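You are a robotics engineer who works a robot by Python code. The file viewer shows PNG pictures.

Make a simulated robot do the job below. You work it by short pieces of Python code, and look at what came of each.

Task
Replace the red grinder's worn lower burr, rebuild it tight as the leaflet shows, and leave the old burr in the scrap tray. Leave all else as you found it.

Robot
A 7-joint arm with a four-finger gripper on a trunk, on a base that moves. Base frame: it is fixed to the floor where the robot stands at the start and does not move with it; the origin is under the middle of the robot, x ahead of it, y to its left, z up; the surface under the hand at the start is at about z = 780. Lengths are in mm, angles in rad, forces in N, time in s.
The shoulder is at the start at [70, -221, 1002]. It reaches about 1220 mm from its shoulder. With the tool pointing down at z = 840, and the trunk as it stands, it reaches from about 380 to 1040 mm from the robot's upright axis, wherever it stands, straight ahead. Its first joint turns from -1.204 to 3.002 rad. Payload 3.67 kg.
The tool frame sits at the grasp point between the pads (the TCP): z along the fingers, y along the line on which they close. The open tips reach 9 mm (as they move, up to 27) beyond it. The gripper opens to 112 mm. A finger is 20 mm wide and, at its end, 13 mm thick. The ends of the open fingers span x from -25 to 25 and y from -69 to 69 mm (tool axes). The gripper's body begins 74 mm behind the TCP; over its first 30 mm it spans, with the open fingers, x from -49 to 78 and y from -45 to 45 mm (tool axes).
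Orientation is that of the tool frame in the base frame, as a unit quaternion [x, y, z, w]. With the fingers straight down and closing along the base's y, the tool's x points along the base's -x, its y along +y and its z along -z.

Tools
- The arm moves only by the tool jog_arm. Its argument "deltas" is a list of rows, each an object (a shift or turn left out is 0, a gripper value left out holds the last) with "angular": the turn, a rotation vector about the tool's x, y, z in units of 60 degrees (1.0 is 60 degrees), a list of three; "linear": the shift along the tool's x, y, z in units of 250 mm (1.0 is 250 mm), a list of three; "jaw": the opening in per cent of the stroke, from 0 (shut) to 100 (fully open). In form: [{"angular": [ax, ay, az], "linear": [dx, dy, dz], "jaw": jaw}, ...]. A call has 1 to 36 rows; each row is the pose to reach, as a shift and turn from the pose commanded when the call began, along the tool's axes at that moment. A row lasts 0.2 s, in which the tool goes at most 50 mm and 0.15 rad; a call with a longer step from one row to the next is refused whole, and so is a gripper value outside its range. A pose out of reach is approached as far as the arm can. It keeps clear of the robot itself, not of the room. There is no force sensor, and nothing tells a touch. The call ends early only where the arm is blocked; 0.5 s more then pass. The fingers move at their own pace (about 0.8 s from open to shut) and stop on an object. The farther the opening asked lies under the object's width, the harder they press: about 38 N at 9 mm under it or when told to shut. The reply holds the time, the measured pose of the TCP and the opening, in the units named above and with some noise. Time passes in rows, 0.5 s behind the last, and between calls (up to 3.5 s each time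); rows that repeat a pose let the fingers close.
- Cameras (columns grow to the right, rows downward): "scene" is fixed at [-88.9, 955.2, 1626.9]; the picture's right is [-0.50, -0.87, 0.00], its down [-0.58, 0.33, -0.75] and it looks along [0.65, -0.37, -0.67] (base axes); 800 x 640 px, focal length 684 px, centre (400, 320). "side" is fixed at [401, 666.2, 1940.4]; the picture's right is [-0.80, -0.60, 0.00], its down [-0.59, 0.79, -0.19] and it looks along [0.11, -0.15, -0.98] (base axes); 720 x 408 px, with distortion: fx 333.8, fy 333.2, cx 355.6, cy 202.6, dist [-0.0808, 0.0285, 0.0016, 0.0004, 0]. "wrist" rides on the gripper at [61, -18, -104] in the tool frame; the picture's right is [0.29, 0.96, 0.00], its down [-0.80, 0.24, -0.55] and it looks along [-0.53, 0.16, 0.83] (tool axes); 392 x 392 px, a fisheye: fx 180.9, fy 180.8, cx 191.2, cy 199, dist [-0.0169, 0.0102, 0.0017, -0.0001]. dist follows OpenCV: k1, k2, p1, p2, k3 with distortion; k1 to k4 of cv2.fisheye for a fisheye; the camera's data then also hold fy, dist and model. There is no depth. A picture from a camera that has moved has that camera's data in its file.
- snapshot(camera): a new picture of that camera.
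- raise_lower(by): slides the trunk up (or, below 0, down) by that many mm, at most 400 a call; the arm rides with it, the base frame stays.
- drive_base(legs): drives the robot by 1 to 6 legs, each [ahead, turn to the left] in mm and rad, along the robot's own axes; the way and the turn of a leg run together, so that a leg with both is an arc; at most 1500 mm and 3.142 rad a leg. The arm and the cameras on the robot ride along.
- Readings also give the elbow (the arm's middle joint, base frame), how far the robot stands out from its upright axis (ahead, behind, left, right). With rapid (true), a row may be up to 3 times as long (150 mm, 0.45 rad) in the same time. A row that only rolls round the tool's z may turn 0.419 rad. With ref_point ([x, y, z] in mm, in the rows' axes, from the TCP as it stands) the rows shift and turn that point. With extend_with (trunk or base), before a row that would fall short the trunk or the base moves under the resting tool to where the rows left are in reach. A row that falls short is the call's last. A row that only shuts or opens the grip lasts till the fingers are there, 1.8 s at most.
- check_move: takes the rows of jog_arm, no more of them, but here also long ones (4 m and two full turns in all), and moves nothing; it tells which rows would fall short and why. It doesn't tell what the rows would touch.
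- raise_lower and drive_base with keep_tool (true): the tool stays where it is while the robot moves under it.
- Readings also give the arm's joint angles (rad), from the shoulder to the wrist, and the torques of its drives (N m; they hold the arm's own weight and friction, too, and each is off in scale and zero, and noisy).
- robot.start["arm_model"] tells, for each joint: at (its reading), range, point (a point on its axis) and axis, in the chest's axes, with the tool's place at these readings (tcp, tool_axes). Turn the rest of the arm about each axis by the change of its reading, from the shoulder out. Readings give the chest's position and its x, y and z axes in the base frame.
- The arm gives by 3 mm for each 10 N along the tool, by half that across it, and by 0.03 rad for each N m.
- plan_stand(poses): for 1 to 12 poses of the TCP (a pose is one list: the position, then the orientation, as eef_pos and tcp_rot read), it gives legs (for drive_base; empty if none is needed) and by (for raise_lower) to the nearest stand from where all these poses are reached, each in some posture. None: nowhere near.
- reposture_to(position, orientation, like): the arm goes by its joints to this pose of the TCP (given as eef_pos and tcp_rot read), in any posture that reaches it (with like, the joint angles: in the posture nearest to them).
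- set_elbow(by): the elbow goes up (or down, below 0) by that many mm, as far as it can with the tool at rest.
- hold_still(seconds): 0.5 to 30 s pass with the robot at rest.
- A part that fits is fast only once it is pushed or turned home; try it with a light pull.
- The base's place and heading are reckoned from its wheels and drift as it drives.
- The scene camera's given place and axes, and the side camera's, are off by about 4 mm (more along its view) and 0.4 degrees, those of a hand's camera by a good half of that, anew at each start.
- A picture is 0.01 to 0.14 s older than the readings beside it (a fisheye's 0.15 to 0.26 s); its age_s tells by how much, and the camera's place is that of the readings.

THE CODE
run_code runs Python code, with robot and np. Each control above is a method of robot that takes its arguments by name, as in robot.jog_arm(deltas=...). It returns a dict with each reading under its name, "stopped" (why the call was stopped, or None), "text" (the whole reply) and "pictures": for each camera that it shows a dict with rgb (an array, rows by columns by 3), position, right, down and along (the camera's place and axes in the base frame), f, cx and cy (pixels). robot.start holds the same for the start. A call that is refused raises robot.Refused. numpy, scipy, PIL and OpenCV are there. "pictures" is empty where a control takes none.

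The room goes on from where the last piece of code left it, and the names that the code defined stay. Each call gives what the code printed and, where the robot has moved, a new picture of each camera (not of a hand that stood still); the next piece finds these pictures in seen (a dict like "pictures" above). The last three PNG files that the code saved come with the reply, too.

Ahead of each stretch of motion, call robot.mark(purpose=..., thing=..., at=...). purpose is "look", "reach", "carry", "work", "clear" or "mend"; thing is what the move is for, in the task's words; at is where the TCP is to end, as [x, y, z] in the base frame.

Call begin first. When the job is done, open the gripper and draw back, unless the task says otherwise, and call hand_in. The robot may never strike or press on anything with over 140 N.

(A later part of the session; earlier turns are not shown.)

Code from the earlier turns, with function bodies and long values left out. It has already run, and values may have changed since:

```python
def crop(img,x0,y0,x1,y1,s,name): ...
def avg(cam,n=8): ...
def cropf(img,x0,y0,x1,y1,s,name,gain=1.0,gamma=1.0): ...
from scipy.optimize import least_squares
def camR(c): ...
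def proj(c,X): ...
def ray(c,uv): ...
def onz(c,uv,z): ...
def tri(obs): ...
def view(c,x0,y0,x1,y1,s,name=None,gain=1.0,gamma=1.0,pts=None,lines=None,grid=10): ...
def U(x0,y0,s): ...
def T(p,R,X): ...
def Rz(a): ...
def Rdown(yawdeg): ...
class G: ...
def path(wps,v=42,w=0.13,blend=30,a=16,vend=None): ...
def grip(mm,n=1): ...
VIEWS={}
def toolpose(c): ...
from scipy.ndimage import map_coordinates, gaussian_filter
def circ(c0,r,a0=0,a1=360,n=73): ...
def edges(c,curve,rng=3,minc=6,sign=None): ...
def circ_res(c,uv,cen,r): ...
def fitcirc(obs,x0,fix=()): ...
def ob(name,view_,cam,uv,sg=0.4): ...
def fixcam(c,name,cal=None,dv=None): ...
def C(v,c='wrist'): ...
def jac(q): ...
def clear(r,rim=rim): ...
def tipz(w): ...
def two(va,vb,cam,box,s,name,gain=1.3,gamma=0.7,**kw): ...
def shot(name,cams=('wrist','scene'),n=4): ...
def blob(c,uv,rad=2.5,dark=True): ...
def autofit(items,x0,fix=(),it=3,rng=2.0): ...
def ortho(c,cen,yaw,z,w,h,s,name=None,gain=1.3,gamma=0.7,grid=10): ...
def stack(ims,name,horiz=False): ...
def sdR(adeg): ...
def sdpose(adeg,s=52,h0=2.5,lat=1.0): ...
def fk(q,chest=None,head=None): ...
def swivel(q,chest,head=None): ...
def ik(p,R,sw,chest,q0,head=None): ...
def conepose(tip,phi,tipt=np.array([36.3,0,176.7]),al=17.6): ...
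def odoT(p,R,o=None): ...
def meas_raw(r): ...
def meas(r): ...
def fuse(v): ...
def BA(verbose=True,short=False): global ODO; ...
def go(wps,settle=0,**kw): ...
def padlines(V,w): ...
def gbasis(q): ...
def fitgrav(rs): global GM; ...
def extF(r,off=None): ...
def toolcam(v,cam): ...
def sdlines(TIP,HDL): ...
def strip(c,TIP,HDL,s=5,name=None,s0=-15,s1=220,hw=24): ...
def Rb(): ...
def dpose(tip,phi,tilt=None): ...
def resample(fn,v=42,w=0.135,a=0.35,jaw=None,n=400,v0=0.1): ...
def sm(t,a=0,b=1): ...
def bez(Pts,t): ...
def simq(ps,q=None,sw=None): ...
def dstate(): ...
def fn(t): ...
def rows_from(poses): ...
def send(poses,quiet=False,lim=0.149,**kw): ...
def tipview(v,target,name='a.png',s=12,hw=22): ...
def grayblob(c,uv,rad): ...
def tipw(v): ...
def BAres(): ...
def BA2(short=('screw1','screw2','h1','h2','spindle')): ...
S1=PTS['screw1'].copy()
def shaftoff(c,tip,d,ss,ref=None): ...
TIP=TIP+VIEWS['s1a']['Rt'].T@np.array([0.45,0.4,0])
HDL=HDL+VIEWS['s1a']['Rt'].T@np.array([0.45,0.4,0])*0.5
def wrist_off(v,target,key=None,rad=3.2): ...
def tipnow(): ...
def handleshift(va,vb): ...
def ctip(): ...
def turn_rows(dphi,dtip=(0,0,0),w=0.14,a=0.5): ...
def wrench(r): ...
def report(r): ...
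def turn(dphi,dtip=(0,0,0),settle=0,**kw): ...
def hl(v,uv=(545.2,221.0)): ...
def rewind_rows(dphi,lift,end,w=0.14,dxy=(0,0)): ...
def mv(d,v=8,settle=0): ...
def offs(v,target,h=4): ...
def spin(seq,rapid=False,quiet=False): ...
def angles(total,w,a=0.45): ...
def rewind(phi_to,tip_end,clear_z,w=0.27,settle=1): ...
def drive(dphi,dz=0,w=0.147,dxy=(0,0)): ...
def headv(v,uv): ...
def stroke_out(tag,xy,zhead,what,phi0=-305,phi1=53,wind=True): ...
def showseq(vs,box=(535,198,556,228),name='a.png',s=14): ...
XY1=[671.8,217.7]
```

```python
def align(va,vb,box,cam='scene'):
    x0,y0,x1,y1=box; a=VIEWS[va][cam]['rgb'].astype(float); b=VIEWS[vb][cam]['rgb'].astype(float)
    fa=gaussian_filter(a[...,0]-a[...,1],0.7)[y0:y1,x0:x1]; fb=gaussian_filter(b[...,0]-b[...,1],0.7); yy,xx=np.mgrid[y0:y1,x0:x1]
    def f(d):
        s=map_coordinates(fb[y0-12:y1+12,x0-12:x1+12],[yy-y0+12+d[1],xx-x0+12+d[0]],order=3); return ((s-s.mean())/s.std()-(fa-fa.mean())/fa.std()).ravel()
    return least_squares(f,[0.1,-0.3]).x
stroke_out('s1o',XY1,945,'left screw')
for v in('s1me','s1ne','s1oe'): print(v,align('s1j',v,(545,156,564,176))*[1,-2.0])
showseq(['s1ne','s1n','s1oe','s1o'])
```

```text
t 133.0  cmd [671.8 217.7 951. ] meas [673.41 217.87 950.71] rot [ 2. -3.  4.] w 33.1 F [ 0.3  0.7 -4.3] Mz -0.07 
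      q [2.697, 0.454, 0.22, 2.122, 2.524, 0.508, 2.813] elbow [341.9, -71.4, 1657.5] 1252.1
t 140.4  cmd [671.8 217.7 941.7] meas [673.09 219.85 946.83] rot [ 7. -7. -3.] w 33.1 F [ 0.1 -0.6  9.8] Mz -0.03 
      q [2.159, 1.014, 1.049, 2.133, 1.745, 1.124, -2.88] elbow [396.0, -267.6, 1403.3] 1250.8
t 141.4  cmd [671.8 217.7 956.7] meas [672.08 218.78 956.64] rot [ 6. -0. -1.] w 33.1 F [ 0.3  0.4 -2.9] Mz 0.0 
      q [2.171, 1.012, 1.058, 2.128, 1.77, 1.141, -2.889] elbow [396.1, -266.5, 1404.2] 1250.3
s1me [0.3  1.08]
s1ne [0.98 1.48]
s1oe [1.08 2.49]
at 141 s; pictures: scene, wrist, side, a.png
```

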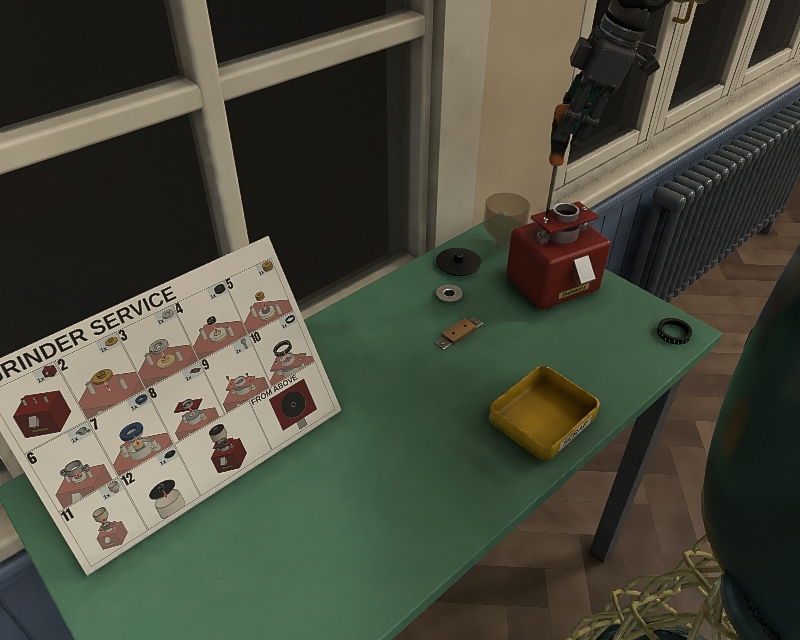

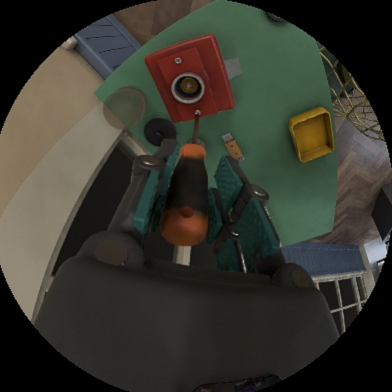

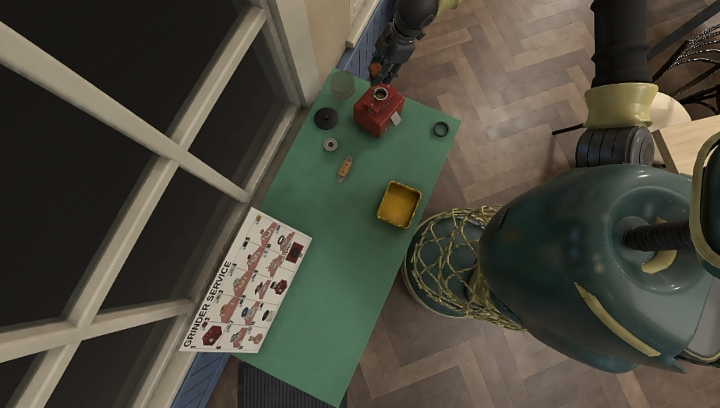

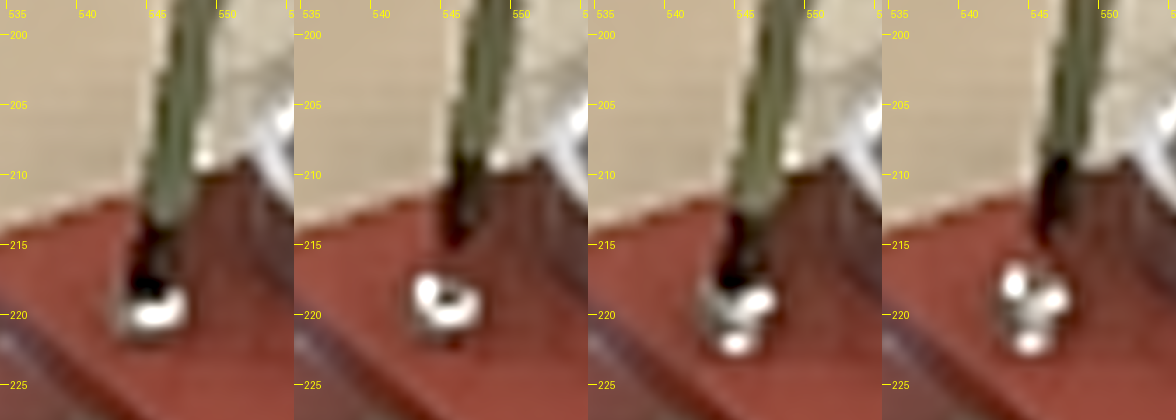

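```python
def grip_feats(v):
    im=VIEWS[v]['wrist']['rgb'].astype(float); o=(im[...,0]-im[...,1])/(im[...,0]+im[...,1]+10)
    # hang hole: dark and red inside the orange end
    g=gaussian_filter(im[...,1],0.8); sub=g[207:220,176:194]
    x0,y0=184.5,214.0
    for it in range(6):
        yy,xx=np.mgrid[200:228,170:200]; d=np.hypot(xx-x0,yy-y0); a=o[yy,xx]; fg=np.median(a[d<3]); bg=np.median(a[(d>7.5)&(d<9)&(yy>y0)])
        w=np.clip((a-bg)/(fg-bg)*2-0.6,0,1)*(d<8); x0,y0=(w*xx).sum()/w.sum(),(w*yy).sum()/w.sum()
    # rear border of the orange collar, and its sides
    col=gaussian_filter(o[150:168,187:197].mean(1),0.5); lv=(col[:4].mean()+col[-4:].mean())/2; k=np.where(col<lv)[0][0]; vb=150+k-1+(col[k-1]-lv)/(col[k-1]-col[k])
    return np.array([x0,y0,vb])
for v in('sd3','s1a','s1b','s1e','s1f','s1k','s1m','s1n','s1o'): print(v,grip_feats(v))
stack([view(C(v),160,105,225,255,6,None,1.5,0.7) for v in('s1a','s1k','s1o')],'a.png',True)
stack([strip(toolcam(v,'scene'),TIP,HDL) for v in('s1a','s1k','s1o')]+[strip(toolcam(v,'wrist'),TIP,HDL) for v in('s1k','s1o')],'b.png')
```

```text
sd3 [184.12 213.77 159.48]
s1a [185.17 214.94 159.21]
s1b [185.13 215.08 159.19]
s1e [184.61 214.58 159.1 ]
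s1f [185.49 214.66 158.95]
s1k [183.82 215.3  158.85]
s1m [183.85 214.31 158.53]
s1n [183.61 213.73 158.03]
s1o [184.3  213.41 157.55]
at 141 s; pictures: a.png, b.png
```

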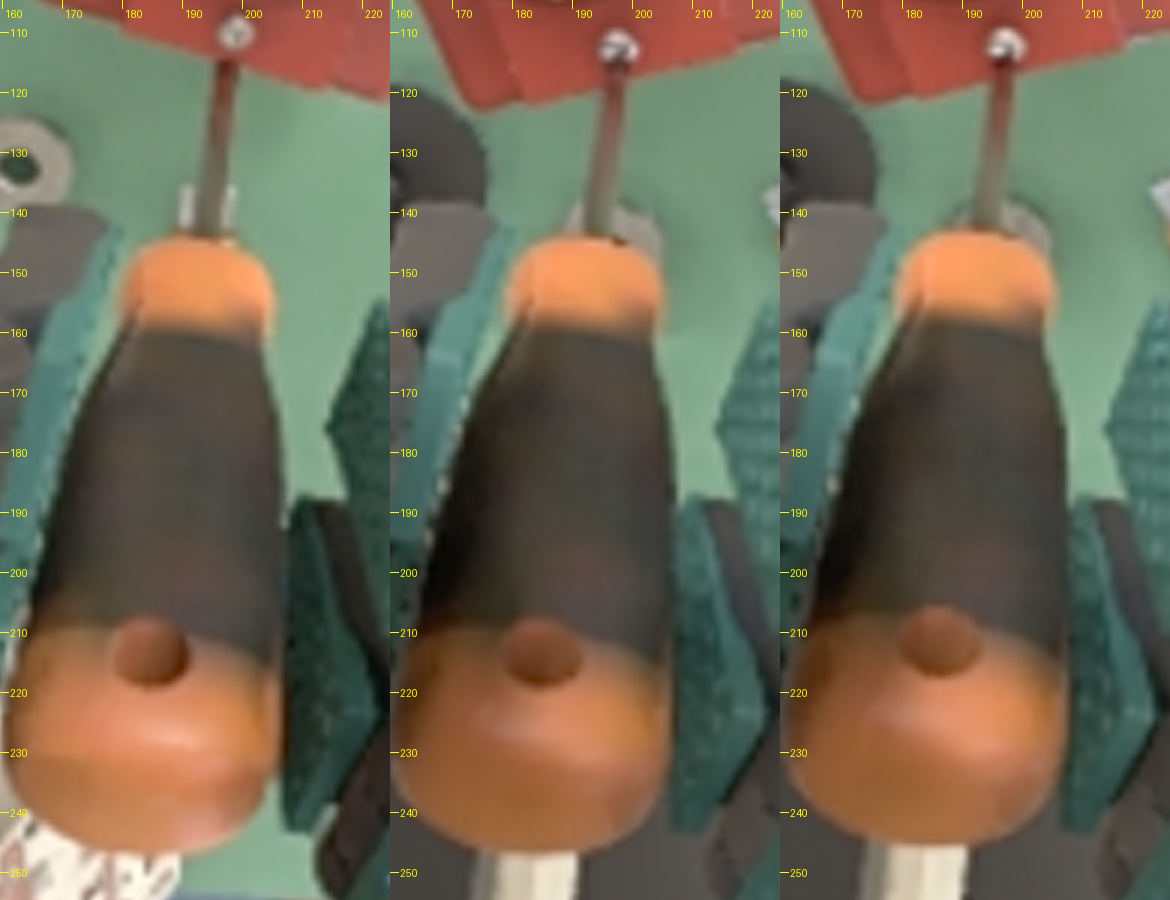

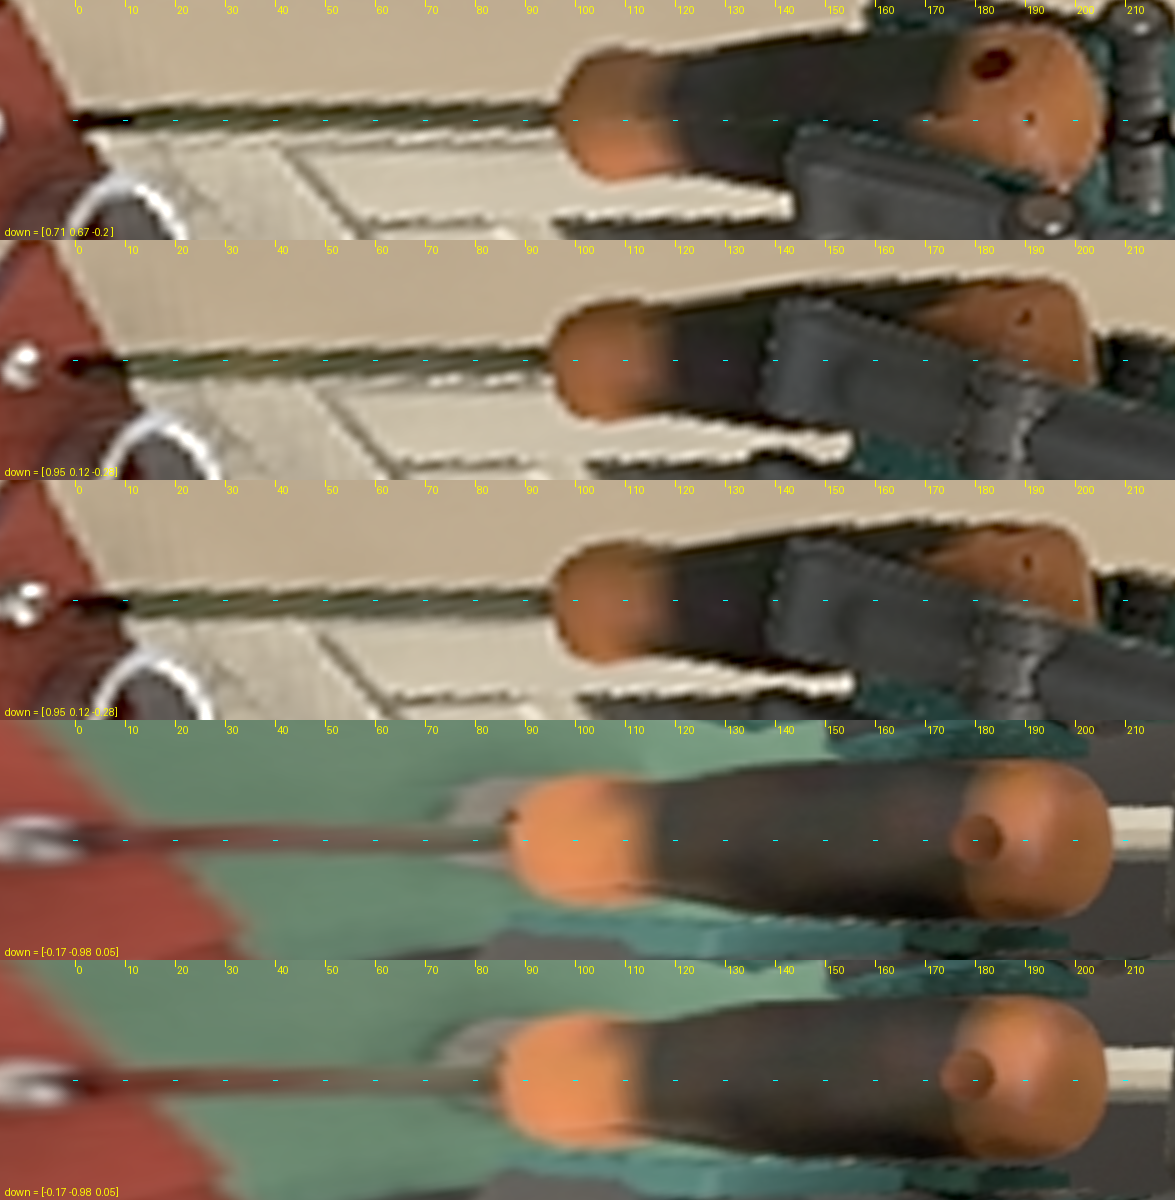

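```python
TIP=TIP+np.array([0.6,0,-0.15]); G.cp=TIP.copy()
stroke_out('s1p',XY1,945.9,'left screw')
for v in('s1oe','s1pe'): print(v,align('s1j',v,(545,156,564,176))*[1,-2.0])
print(grip_feats('s1p'))
showseq(['s1oe','s1o','s1pe','s1p'])
```

```text
t 147.2  cmd [671.8 217.7 951.9] meas [671.84 218.27 949.94] rot [2. 2. 0.] w 33.1 F [ 0.7  0.5 -4.1] Mz -0.04 
      q [2.7, 0.443, 0.213, 2.121, 2.548, 0.503, 2.794] elbow [343.1, -63.4, 1664.3] 1249.9
t 154.5  cmd [671.8 217.7 942.6] meas [672.88 219.91 947.31] rot [ 6.  0. -6.] w 33.1 F [-0.8 -0.4 10.6] Mz 0.01 
      q [2.157, 1.011, 1.052, 2.126, 1.754, 1.127, -2.885] elbow [400.6, -267.0, 1400.6] 1249.8
t 155.5  cmd [671.8 217.7 957.6] meas [673.41 218.26 956.33] rot [ 3.  3. -4.] w 33.1 F [ 0.  -0.1 -1.5] Mz 0.06 
      q [2.169, 1.007, 1.059, 2.119, 1.775, 1.145, -2.892] elbow [398.2, -265.0, 1406.7] 1250.4
s1oe [1.08 2.49]
s1pe [0.78 3.2 ]
[184.85 213.65 157.18]
at 155 s; pictures: scene, wrist, side, a.png
```

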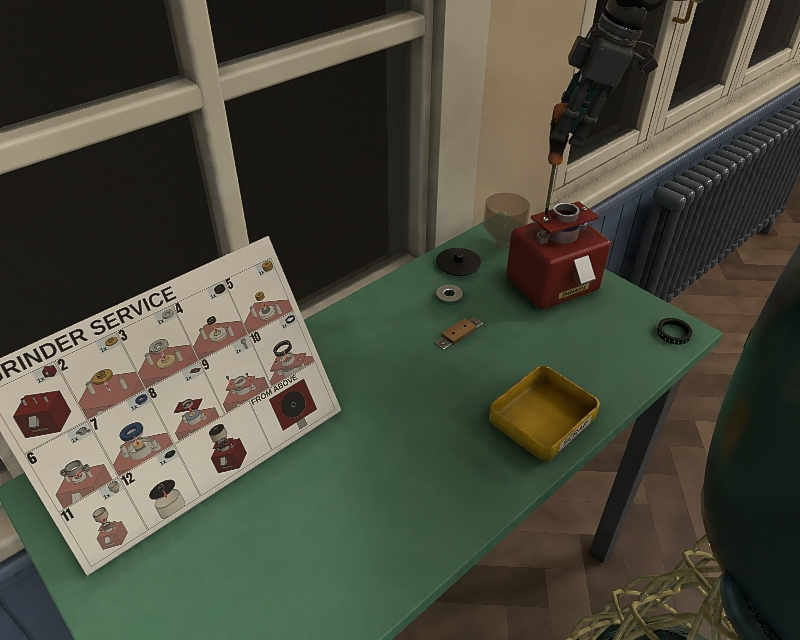

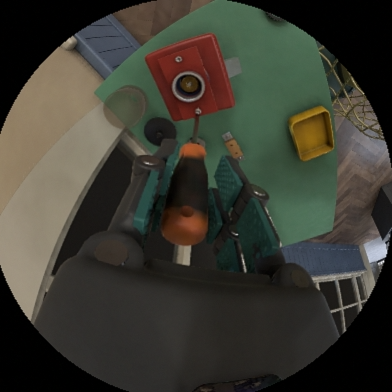

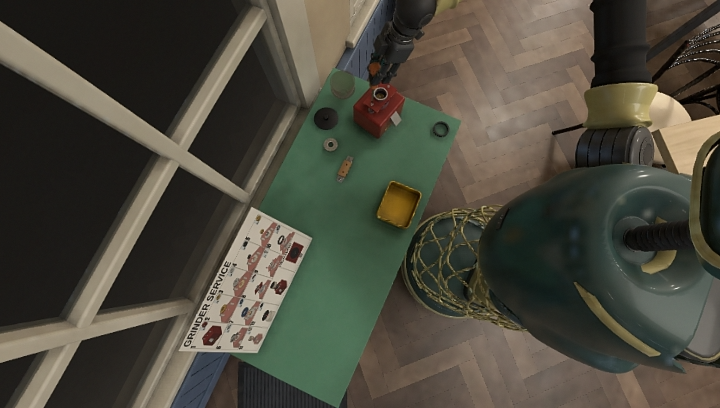

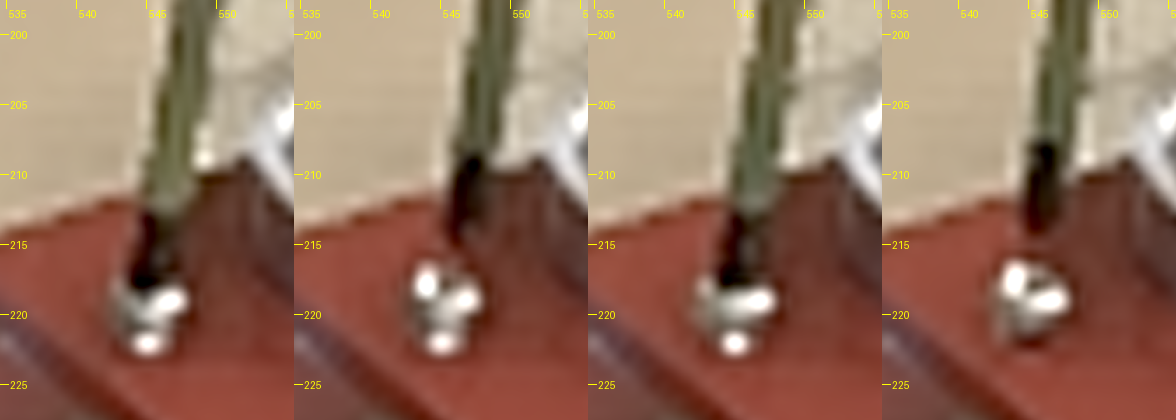

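```python
stroke_out('s1q',XY1,946.6,'left screw')
for v in('s1pe','s1qe'): print(v,align('s1j',v,(545,156,564,176))*[1,-2.0])
print(grip_feats('s1q'))
showseq(['s1pe','s1p','s1qe','s1q'])
```

```text
t 161.2  cmd [671.8 217.7 952.6] meas [672.45 219.1  952.81] rot [1. 3. 5.] w 33.1 F [ 0.7  0.2 -3.7] Mz -0.13 
      q [2.697, 0.445, 0.218, 2.117, 2.543, 0.51, 2.8] elbow [343.2, -64.8, 1661.8] 1251.7
t 168.9  cmd [671.8 217.7 943.3] meas [673.3  219.61 946.68] rot [ 7. -5.  4.] w 33.1 F [-0.2 -0.4  7.3] Mz 0.12 
      q [2.155, 1.012, 1.051, 2.129, 1.751, 1.124, -2.889] elbow [397.0, -265.8, 1403.6] 1251.7
t 169.7  cmd [671.8 217.7 958.3] meas [671.93 217.61 957.38] rot [5. 1. 3.] w 33.1 F [ 0.3  0.2 -1.9] Mz 0.03 
      q [2.152, 1.016, 1.073, 2.124, 1.763, 1.147, -2.894] elbow [399.7, -269.0, 1404.5] 1253.4
s1pe [0.78 3.2 ]
s1qe [0.85 2.72]
[185.63 213.51 156.67]
at 170 s; pictures: scene, wrist, side, a.png
```

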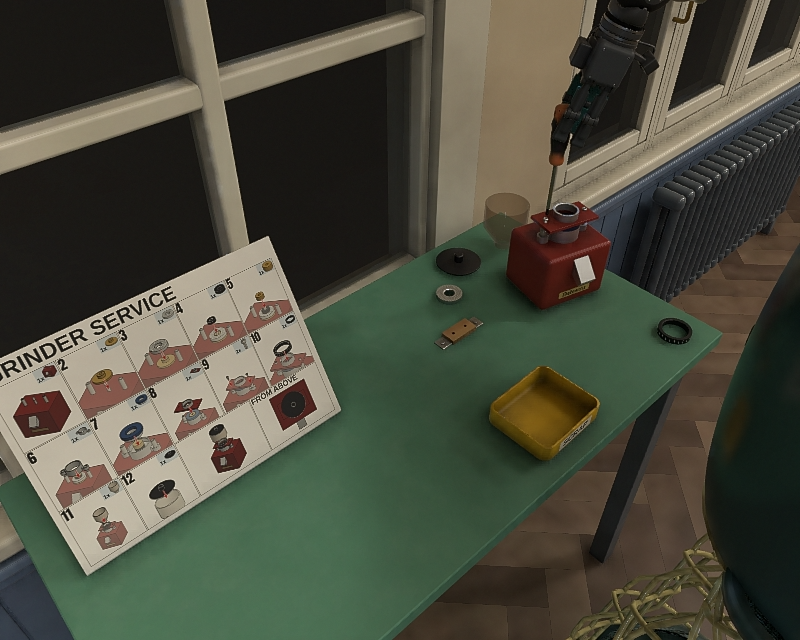

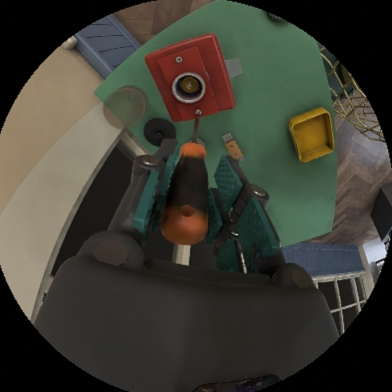

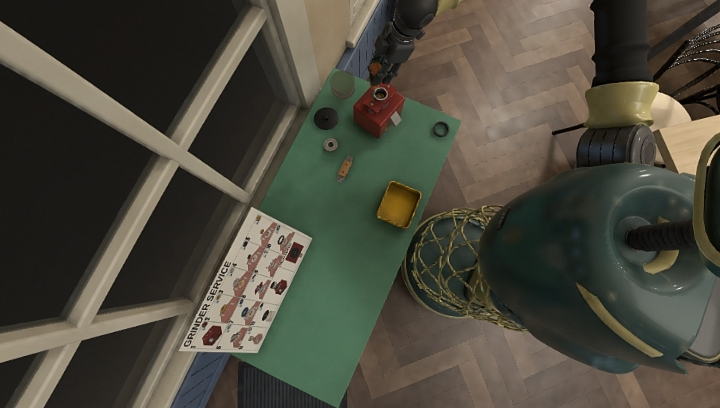

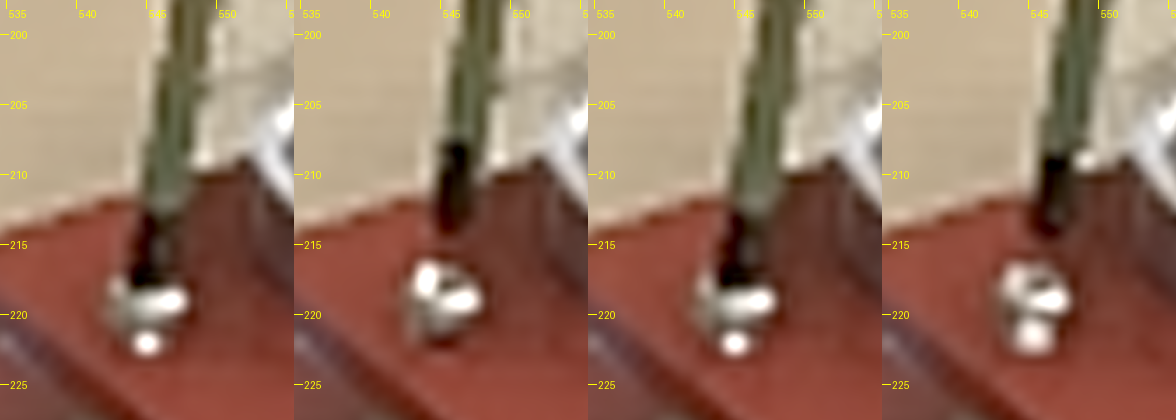

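```python
def transfer(phi_to,tip_end,clear_z,w=0.25,settle=1):
    t0=ctip(); A=angles(np.radians(phi_to-G.phi),w); up=clear_z-t0[2]; N=len(A); e=np.asarray(tip_end,float)-t0; seq=[]
    for i,th in enumerate(A):
        t=(i+1)/N; f=sm(t,0.15,0.85)
        seq.append((th,[e[0]*f,e[1]*f,up*sm(t,0,0.2)+(e[2]-up)*sm(t,0.8,1.03)]))
    seq+=[(A[-1],e)]*(1+settle)
    return spin(seq,rapid=True)
TIP=TIP+np.array([0.3,0,-0.1]); HDL=HDL+[0.8,0,-0.2]; G.cp=TIP.copy()
S2=np.array([668.7,131.0,942.7]); XY2=[668.2,129.6]
ps=[(*dpose([*XY2,955],a),G.jaw) for a in np.linspace(53,-312,13)]; print(robot.check_move(deltas=rows_from(ps))['text'])
robot.mark(purpose='carry',thing='screwdriver to the right screw',at=dpose([*XY2,955],-312)[0].tolist())
transfer(-312,[*XY2,955],975,settle=2)
V=shot('s2a',n=8); offs('s2a',S2,10); tipview('s2a',S2,s=18,hw=16)
```

```text
every row is in reach
t 176.0  cmd [668.2 129.6 955. ] meas [670.1  131.31 953.82] rot [1. 3. 1.] w 33.1 F [ 0.4  0.2 -3.4] Mz -0.01 
      q [2.779, 0.562, 0.096, 2.142, 2.435, 0.543, 2.873] elbow [306.1, -132.3, 1653.2] 1252.7
wrist [ 0.07  0.84 10.88] r 2.96 | scene -0.72 along [-0.74 -0.68] wrist says -0.61
tip by readings [670.12 131.61 953.58]
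at 176 s; pictures: scene, wrist, side, a.png
```

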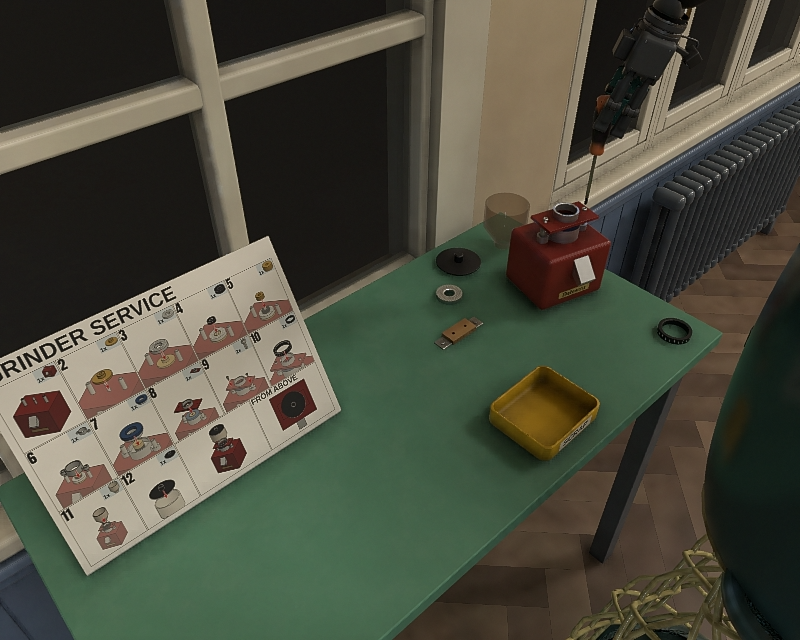

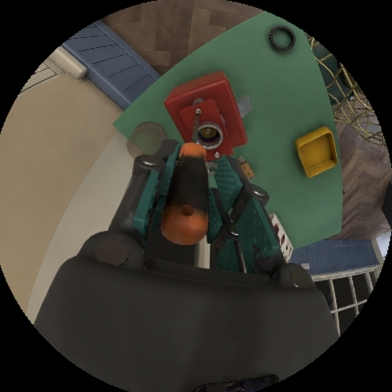

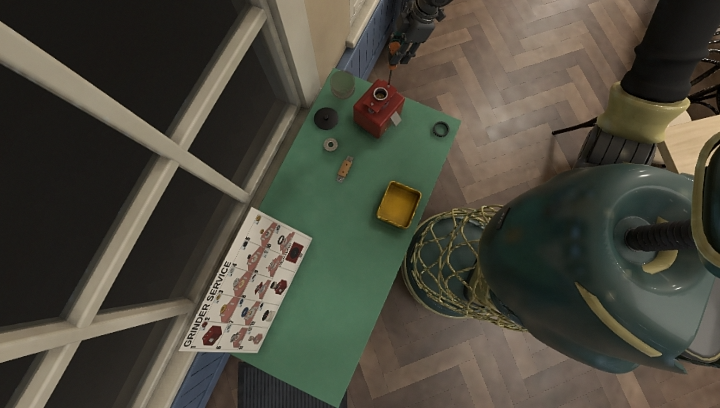

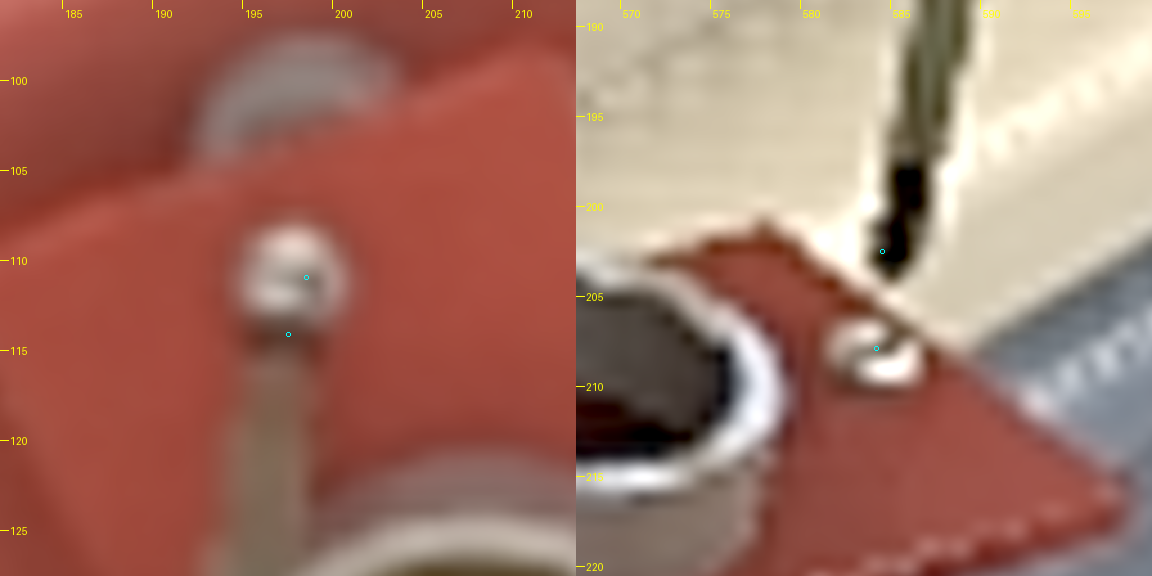

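```python
XY2=[668.1,129.0]
robot.mark(purpose='work',thing='unscrew the right screw',at=dpose([*XY2,938.5],45)[0].tolist())
t=ctip(); go([(G.p+[XY2[0]-t[0],XY2[1]-t[1],-7],None,None,8),(G.p+[XY2[0]-t[0],XY2[1]-t[1],937.8-t[2]],None,None,4)],blend=0.5)
V=shot('s2b',n=4); print(shaftoff(C('s2b','scene'),S2,np.array([0,0,-1.]),[25,35,50,65]))
A=angles(np.radians(45-G.phi),0.19,a=0.12); print(len(A))
spin([(th,[0,0,0.9*th/A[-1]]) for th in A],rapid=True) if len(A)<=36 else drive(45-G.phi,0.9)
shot('s2ce',n=4); mv([0,0,15],v=8); shot('s2c',n=8)
B2=(574,188,595,218)
showseq(['s2a','s2b','s2ce','s2c'],B2)
stack([view(C(v),187,103,208,128,14,None,1.4,0.7,grid=5) for v in('s2a','s2b','s2ce','s2c')],'b.png',True)
```

```text
t 177.2  cmd [668.1 129.  937.8] meas [670.59 131.64 944.6 ] rot [ 7. -6.  3.] w 33.1 F [-1.   0.  15.8] Mz 0.05 
      q [2.763, 0.562, 0.089, 2.147, 2.424, 0.513, 2.873] elbow [318.0, -127.6, 1648.5] 1252.6
(array([-0.56, -0.59, -0.71, -0.93]), array([-0.74, -0.68, -0.  ]))
38
t 182.0  cmd [668.1  129.   938.25] meas [669.33 130.53 944.37] rot [-3. -1.  1.] w 33.1 F [ 0.4  0.1 13.6] Mz 0.08 
      q [2.292, 0.738, 0.759, 1.876, 2.054, 1.466, 0.155] elbow [442.9, -164.0, 1497.3] 1252.4
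t 186.6  cmd [668.1 129.  938.7] meas [669.94 130.2  943.77] rot [ 1. -9. -5.] w 33.1 F [-0.5 -0.1 11.8] Mz -0.04 
      q [2.297, 1.154, 0.897, 2.159, 1.723, 1.148, -2.866] elbow [335.6, -313.2, 1394.3] 1252.9
t 187.8  cmd [668.1 129.  953.7] meas [668.69 128.87 953.11] rot [-1.  1. -4.] w 33.1 F [-0.2  0.2 -1.9] Mz -0.01 
      q [2.309, 1.152, 0.904, 2.154, 1.744, 1.166, -2.871] elbow [337.6, -315.9, 1396.3] 1252.1
at 188 s; pictures: scene, wrist, side, a.png, b.png
```

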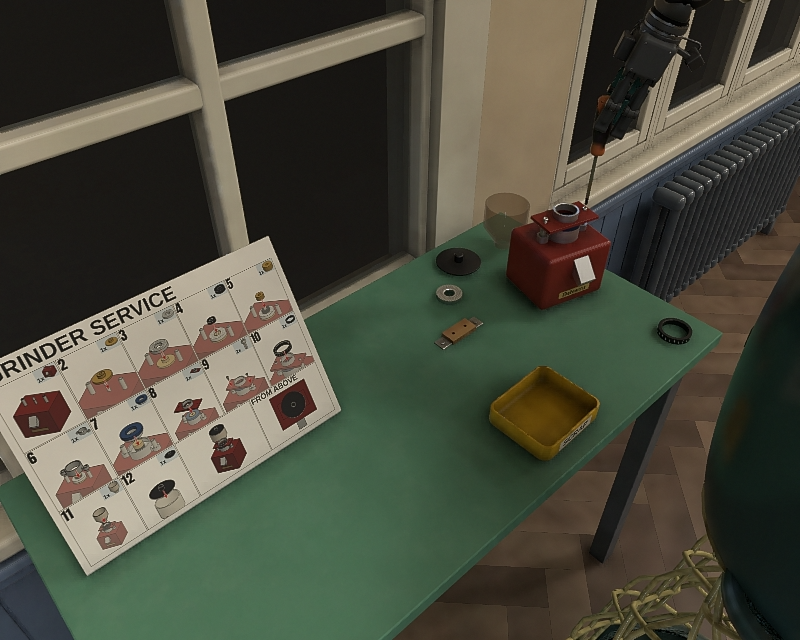

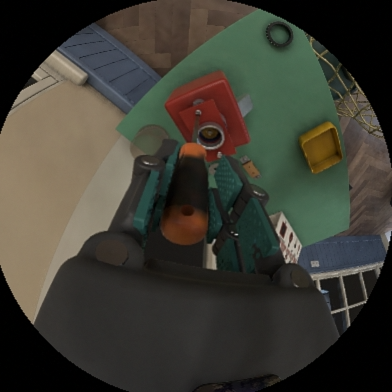

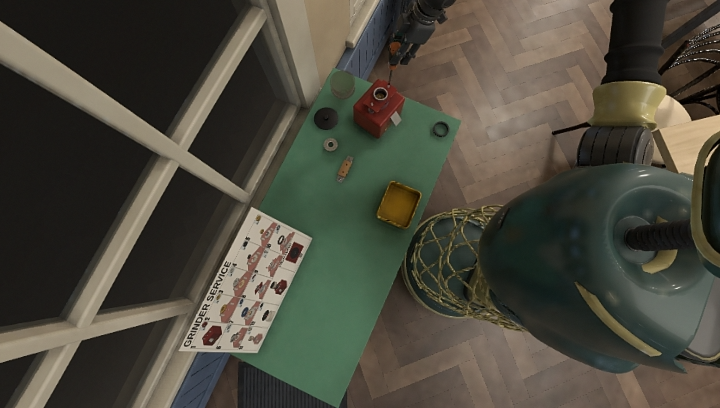

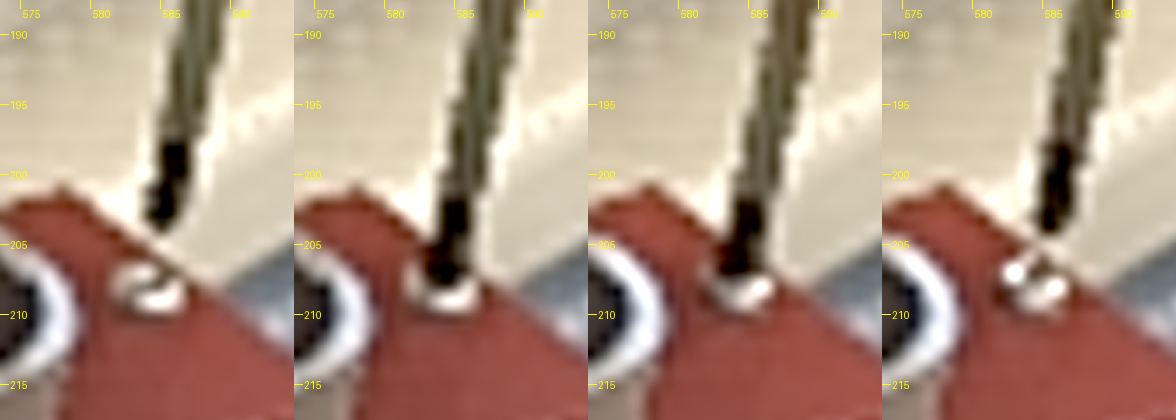

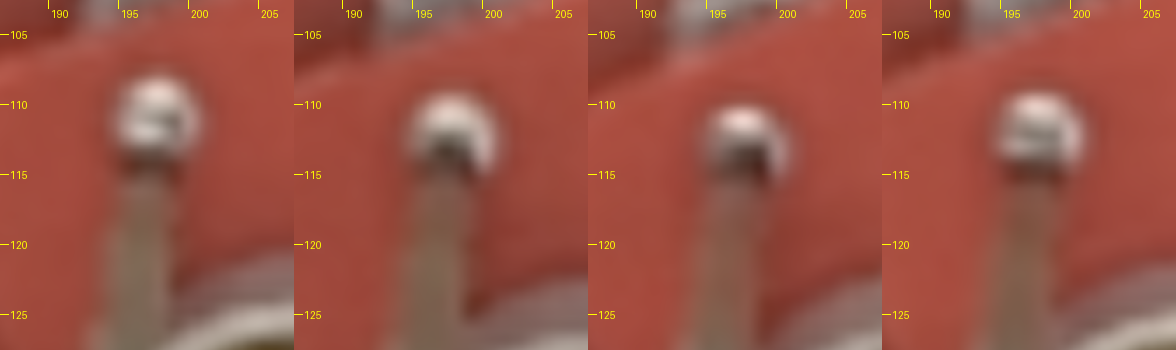

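```python
print(grip_feats('s2c'))
XY2=[668.1,129.3]
for i,tag in enumerate(['s2d','s2e']):
    stroke_out(tag,XY2,943.6+0.7*i,'right screw',-312,45)
    print(tag,align('s2ce',tag+'e',(587,145,606,165))*[1,-2.0],grip_feats(tag))
showseq(['s2c','s2de','s2d','s2ee','s2e'],B2,s=12)
```

```text
[186.41 211.09 156.46]
t 193.6  cmd [668.1 129.3 949.6] meas [668.95 130.63 947.43] rot [ 5. -2.  5.] w 33.1 F [ 0.9  0.8 -5.7] Mz -0.1 
      q [2.779, 0.552, 0.077, 2.15, 2.454, 0.513, 2.848] elbow [307.7, -122.2, 1652.7] 1252.4
t 201.0  cmd [668.1 129.3 940.3] meas [670.13 130.12 945.6 ] rot [-1. -6. -0.] w 33.1 F [-0.2  0.2  9.1] Mz -0.02 
      q [2.302, 1.15, 0.892, 2.159, 1.726, 1.147, -2.868] elbow [338.4, -316.1, 1393.2] 1252.8
t 202.1  cmd [668.1 129.3 955.3] meas [669.54 131.23 954.27] rot [ 3.  1. -2.] w 33.1 F [-0.1  0.5 -2. ] Mz 0.05 
      q [2.313, 1.15, 0.901, 2.15, 1.751, 1.162, -2.878] elbow [332.2, -315.1, 1397.3] 1252.0
s2d [0.24 0.51] [186.33 209.91 156.15]
t 208.5  cmd [668.1 129.3 950.3] meas [668.05 131.03 949.53] rot [ 5. -2.  5.] w 33.1 F [ 0.8  0.4 -4.5] Mz -0.01 
      q [2.782, 0.529, 0.068, 2.149, 2.498, 0.508, 2.81] elbow [305.8, -114.3, 1665.1] 1252.3
t 216.0  cmd [668.1 129.3 941. ] meas [669.3  131.71 945.5 ] rot [  1. -11.  -0.] w 32.7 F [ 0.4 -0.4 11.2] Mz 0.02 
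      q [2.321, 1.148, 0.88, 2.161, 1.733, 1.143, -2.869] elbow [333.2, -312.4, 1392.9] 1248.5
t 217.1  cmd [668.1 129.3 956. ] meas [668.84 129.76 953.19] rot [ 2. -2. -1.] w 32.7 F [ 0.8  0.7 -4. ] Mz -0.06 
      q [2.334, 1.145, 0.885, 2.152, 1.758, 1.162, -2.876] elbow [333.1, -316.2, 1397.6] 1248.0
s2e [0.44 0.95] [181.82 217.5  155.75]
at 217 s; pictures: scene, wrist, side, a.png
```

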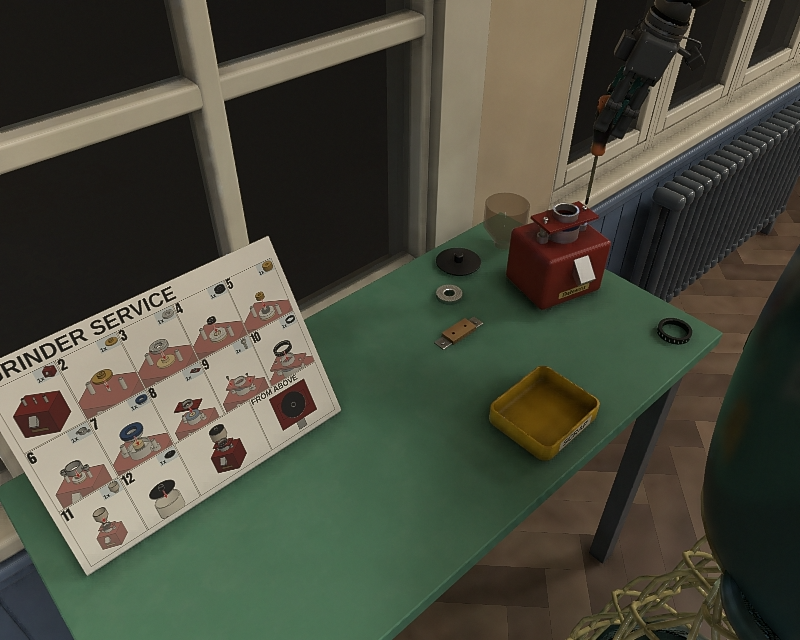

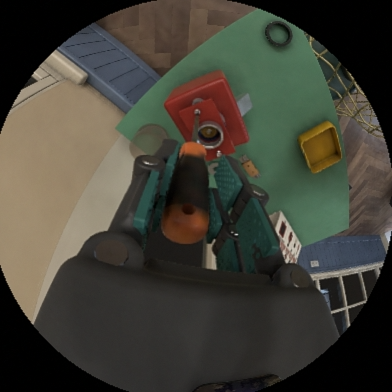

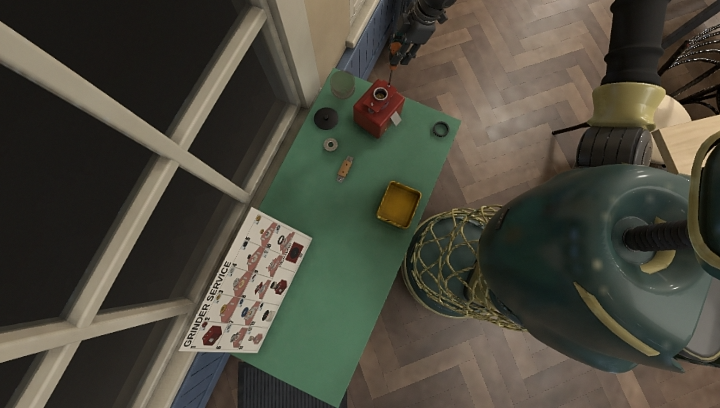

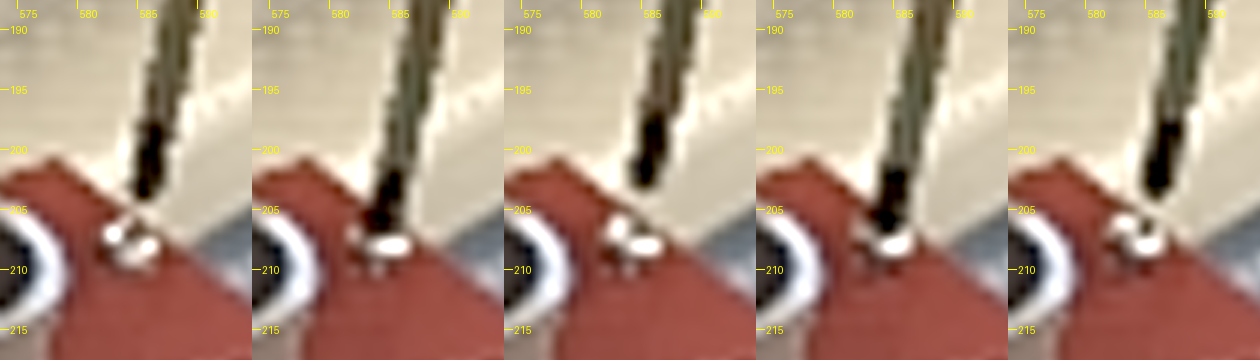

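```python
stack([strip(toolcam(v,'scene'),TIP,HDL) for v in('s2c','s2e')]+[strip(toolcam(v,'wrist'),TIP,HDL) for v in('s2c','s2e')],'b.png')
stack([view(C(v),160,105,225,255,6,None,1.5,0.7) for v in('s1a','s2a','s2e')],'a.png',True)
for v in('s2a','s2c','s2d','s2e'):
    d=(TIP-HDL)/np.linalg.norm(TIP-HDL); print(v,shaftoff(toolcam(v,'scene'),TIP,d,[8,20,35,50,65,80,88]))
print(TIP,HDL)
```

```text
s2a (array([1.23, 0.95, 0.78, 0.78, 0.42, 0.44, 0.33]), array([ 0.96,  0.09, -0.28]))
s2c (array([-0.45, -0.35, -0.56, -0.59, -0.75, -0.8 , -0.83]), array([ 0.96,  0.04, -0.28]))
s2d (array([0.56, 0.63, 0.41, 0.35, 0.28, 0.23, 0.18]), array([ 0.96,  0.04, -0.28]))
s2e (array([0.55, 0.54, 0.35, 0.33, 0.17, 0.1 , 0.12]), array([ 0.96,  0.04, -0.28]))
[ 33.16  -0.72 173.73] [-20.4   -0.22 -10.14]
at 217 s; pictures: b.png, a.png
```

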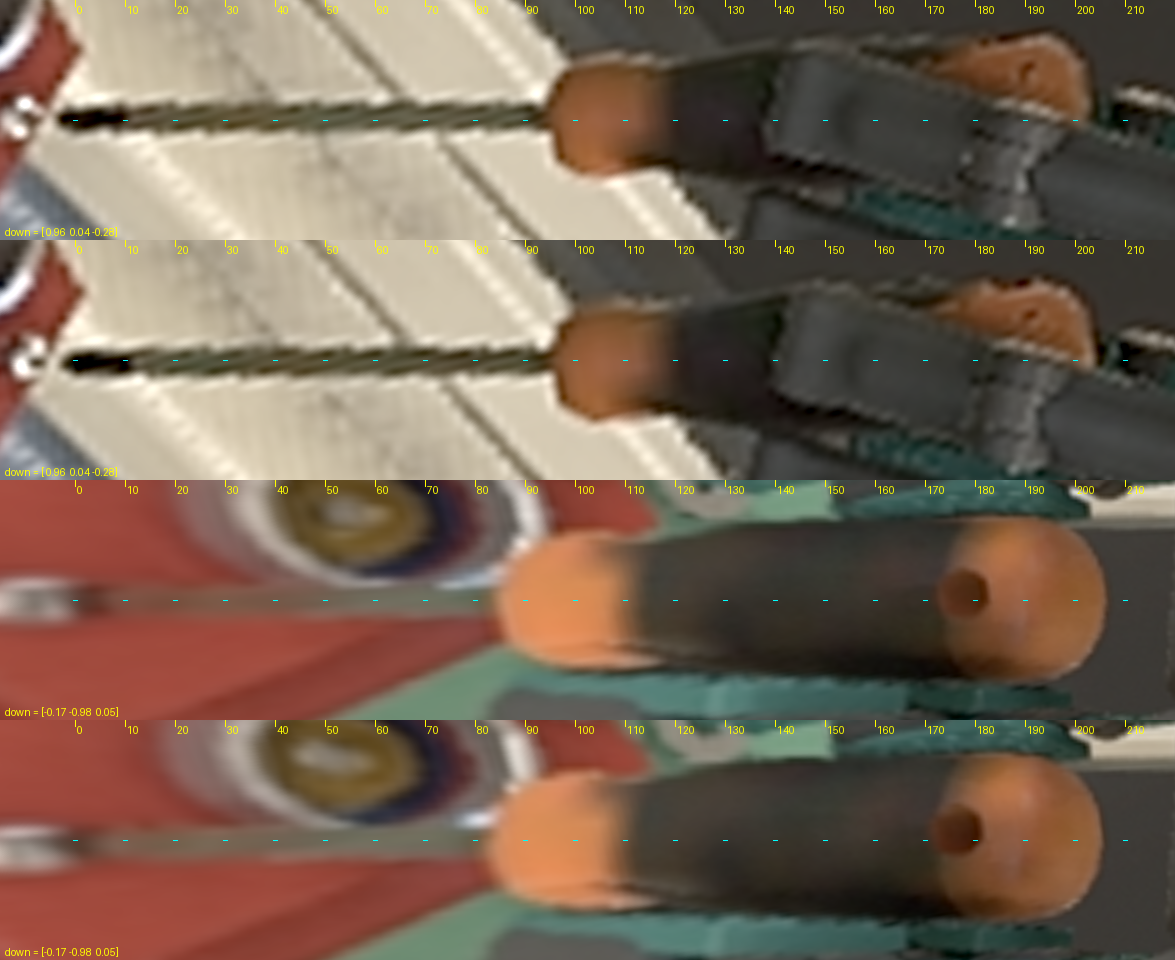

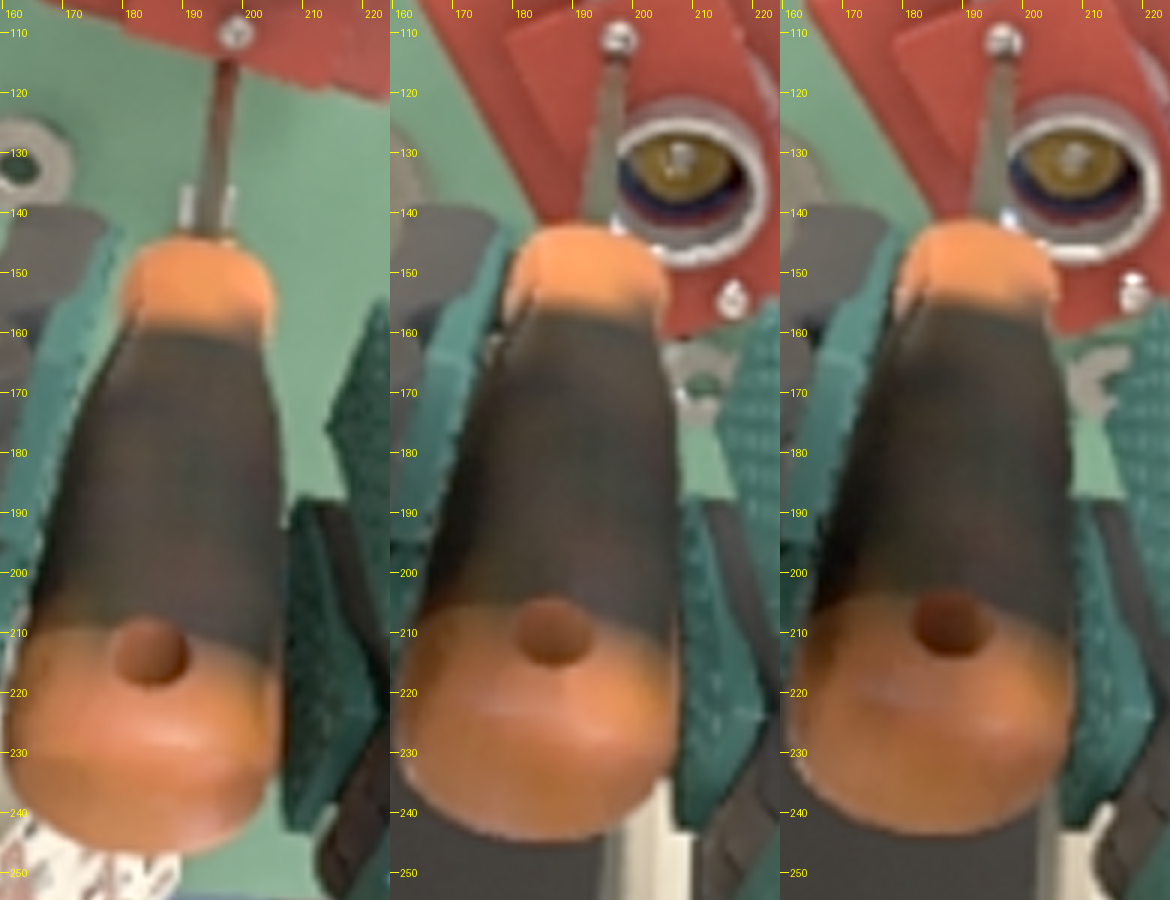

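```python
TIP=TIP+np.array([0.5,-0.4,-0.15]); HDL=HDL+[0.2,0,0]; G.cp=TIP.copy()
for i,tag in enumerate(['s2f','s2g']):
    stroke_out(tag,XY2,945+0.7*i,'right screw',-312,45)
    print(tag,align('s2ce',tag+'e',(587,145,606,165))*[1,-2.0],grip_feats(tag)[2])
showseq(['s2e','s2fe','s2f','s2ge','s2g'],B2,s=12)
```

```text
t 223.3  cmd [668.1 129.3 951. ] meas [670.43 130.41 949.57] rot [ 1. -2.  1.] w 32.7 F [-0.1  0.4 -3.2] Mz 0.05 
      q [2.78, 0.517, 0.066, 2.147, 2.508, 0.504, 2.81] elbow [307.5, -107.3, 1662.9] 1251.7
t 230.8  cmd [668.1 129.3 941.7] meas [668.36 130.7  946.54] rot [-0. -8. -0.] w 32.7 F [-0.5 -1.  11.1] Mz 0.14 
      q [2.314, 1.147, 0.888, 2.157, 1.735, 1.15, -2.871] elbow [334.1, -316.1, 1396.4] 1248.8
t 231.8  cmd [668.1 129.3 956.7] meas [670.18 129.84 957.08] rot [-0. -3.  2.] w 32.7 F [ 0.1  0.  -1.4] Mz 0.02 
      q [2.328, 1.145, 0.895, 2.152, 1.758, 1.166, -2.88] elbow [333.3, -315.0, 1397.9] 1248.5
s2f [0.56 1.66] 155.191318962537
t 237.3  cmd [668.1 129.3 951.7] meas [670.2  130.68 951.21] rot [6. 1. 1.] w 32.7 F [ 0.7 -0.2 -2.8] Mz -0.06 
      q [2.784, 0.51, 0.054, 2.143, 2.55, 0.501, 2.77] elbow [307.1, -103.4, 1665.8] 1250.7
t 244.8  cmd [668.1 129.3 942.4] meas [669.55 131.71 948.4 ] rot [ 4. -8.  1.] w 32.7 F [-0.2 -0.3  9.4] Mz 0.04 
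      q [2.323, 1.147, 0.878, 2.161, 1.737, 1.141, -2.869] elbow [334.4, -314.2, 1397.3] 1249.4
t 245.7  cmd [668.1 129.3 957.4] meas [668.53 129.84 957.64] rot [ 4. -4.  1.] w 32.7 F [ 0.3  0.2 -2.3] Mz -0.03 
      q [2.335, 1.145, 0.885, 2.152, 1.761, 1.159, -2.88] elbow [334.4, -315.0, 1402.6] 1250.4
s2g [0.86 2.49] 154.87935540684188
at 246 s; pictures: scene, wrist, side, a.png
```

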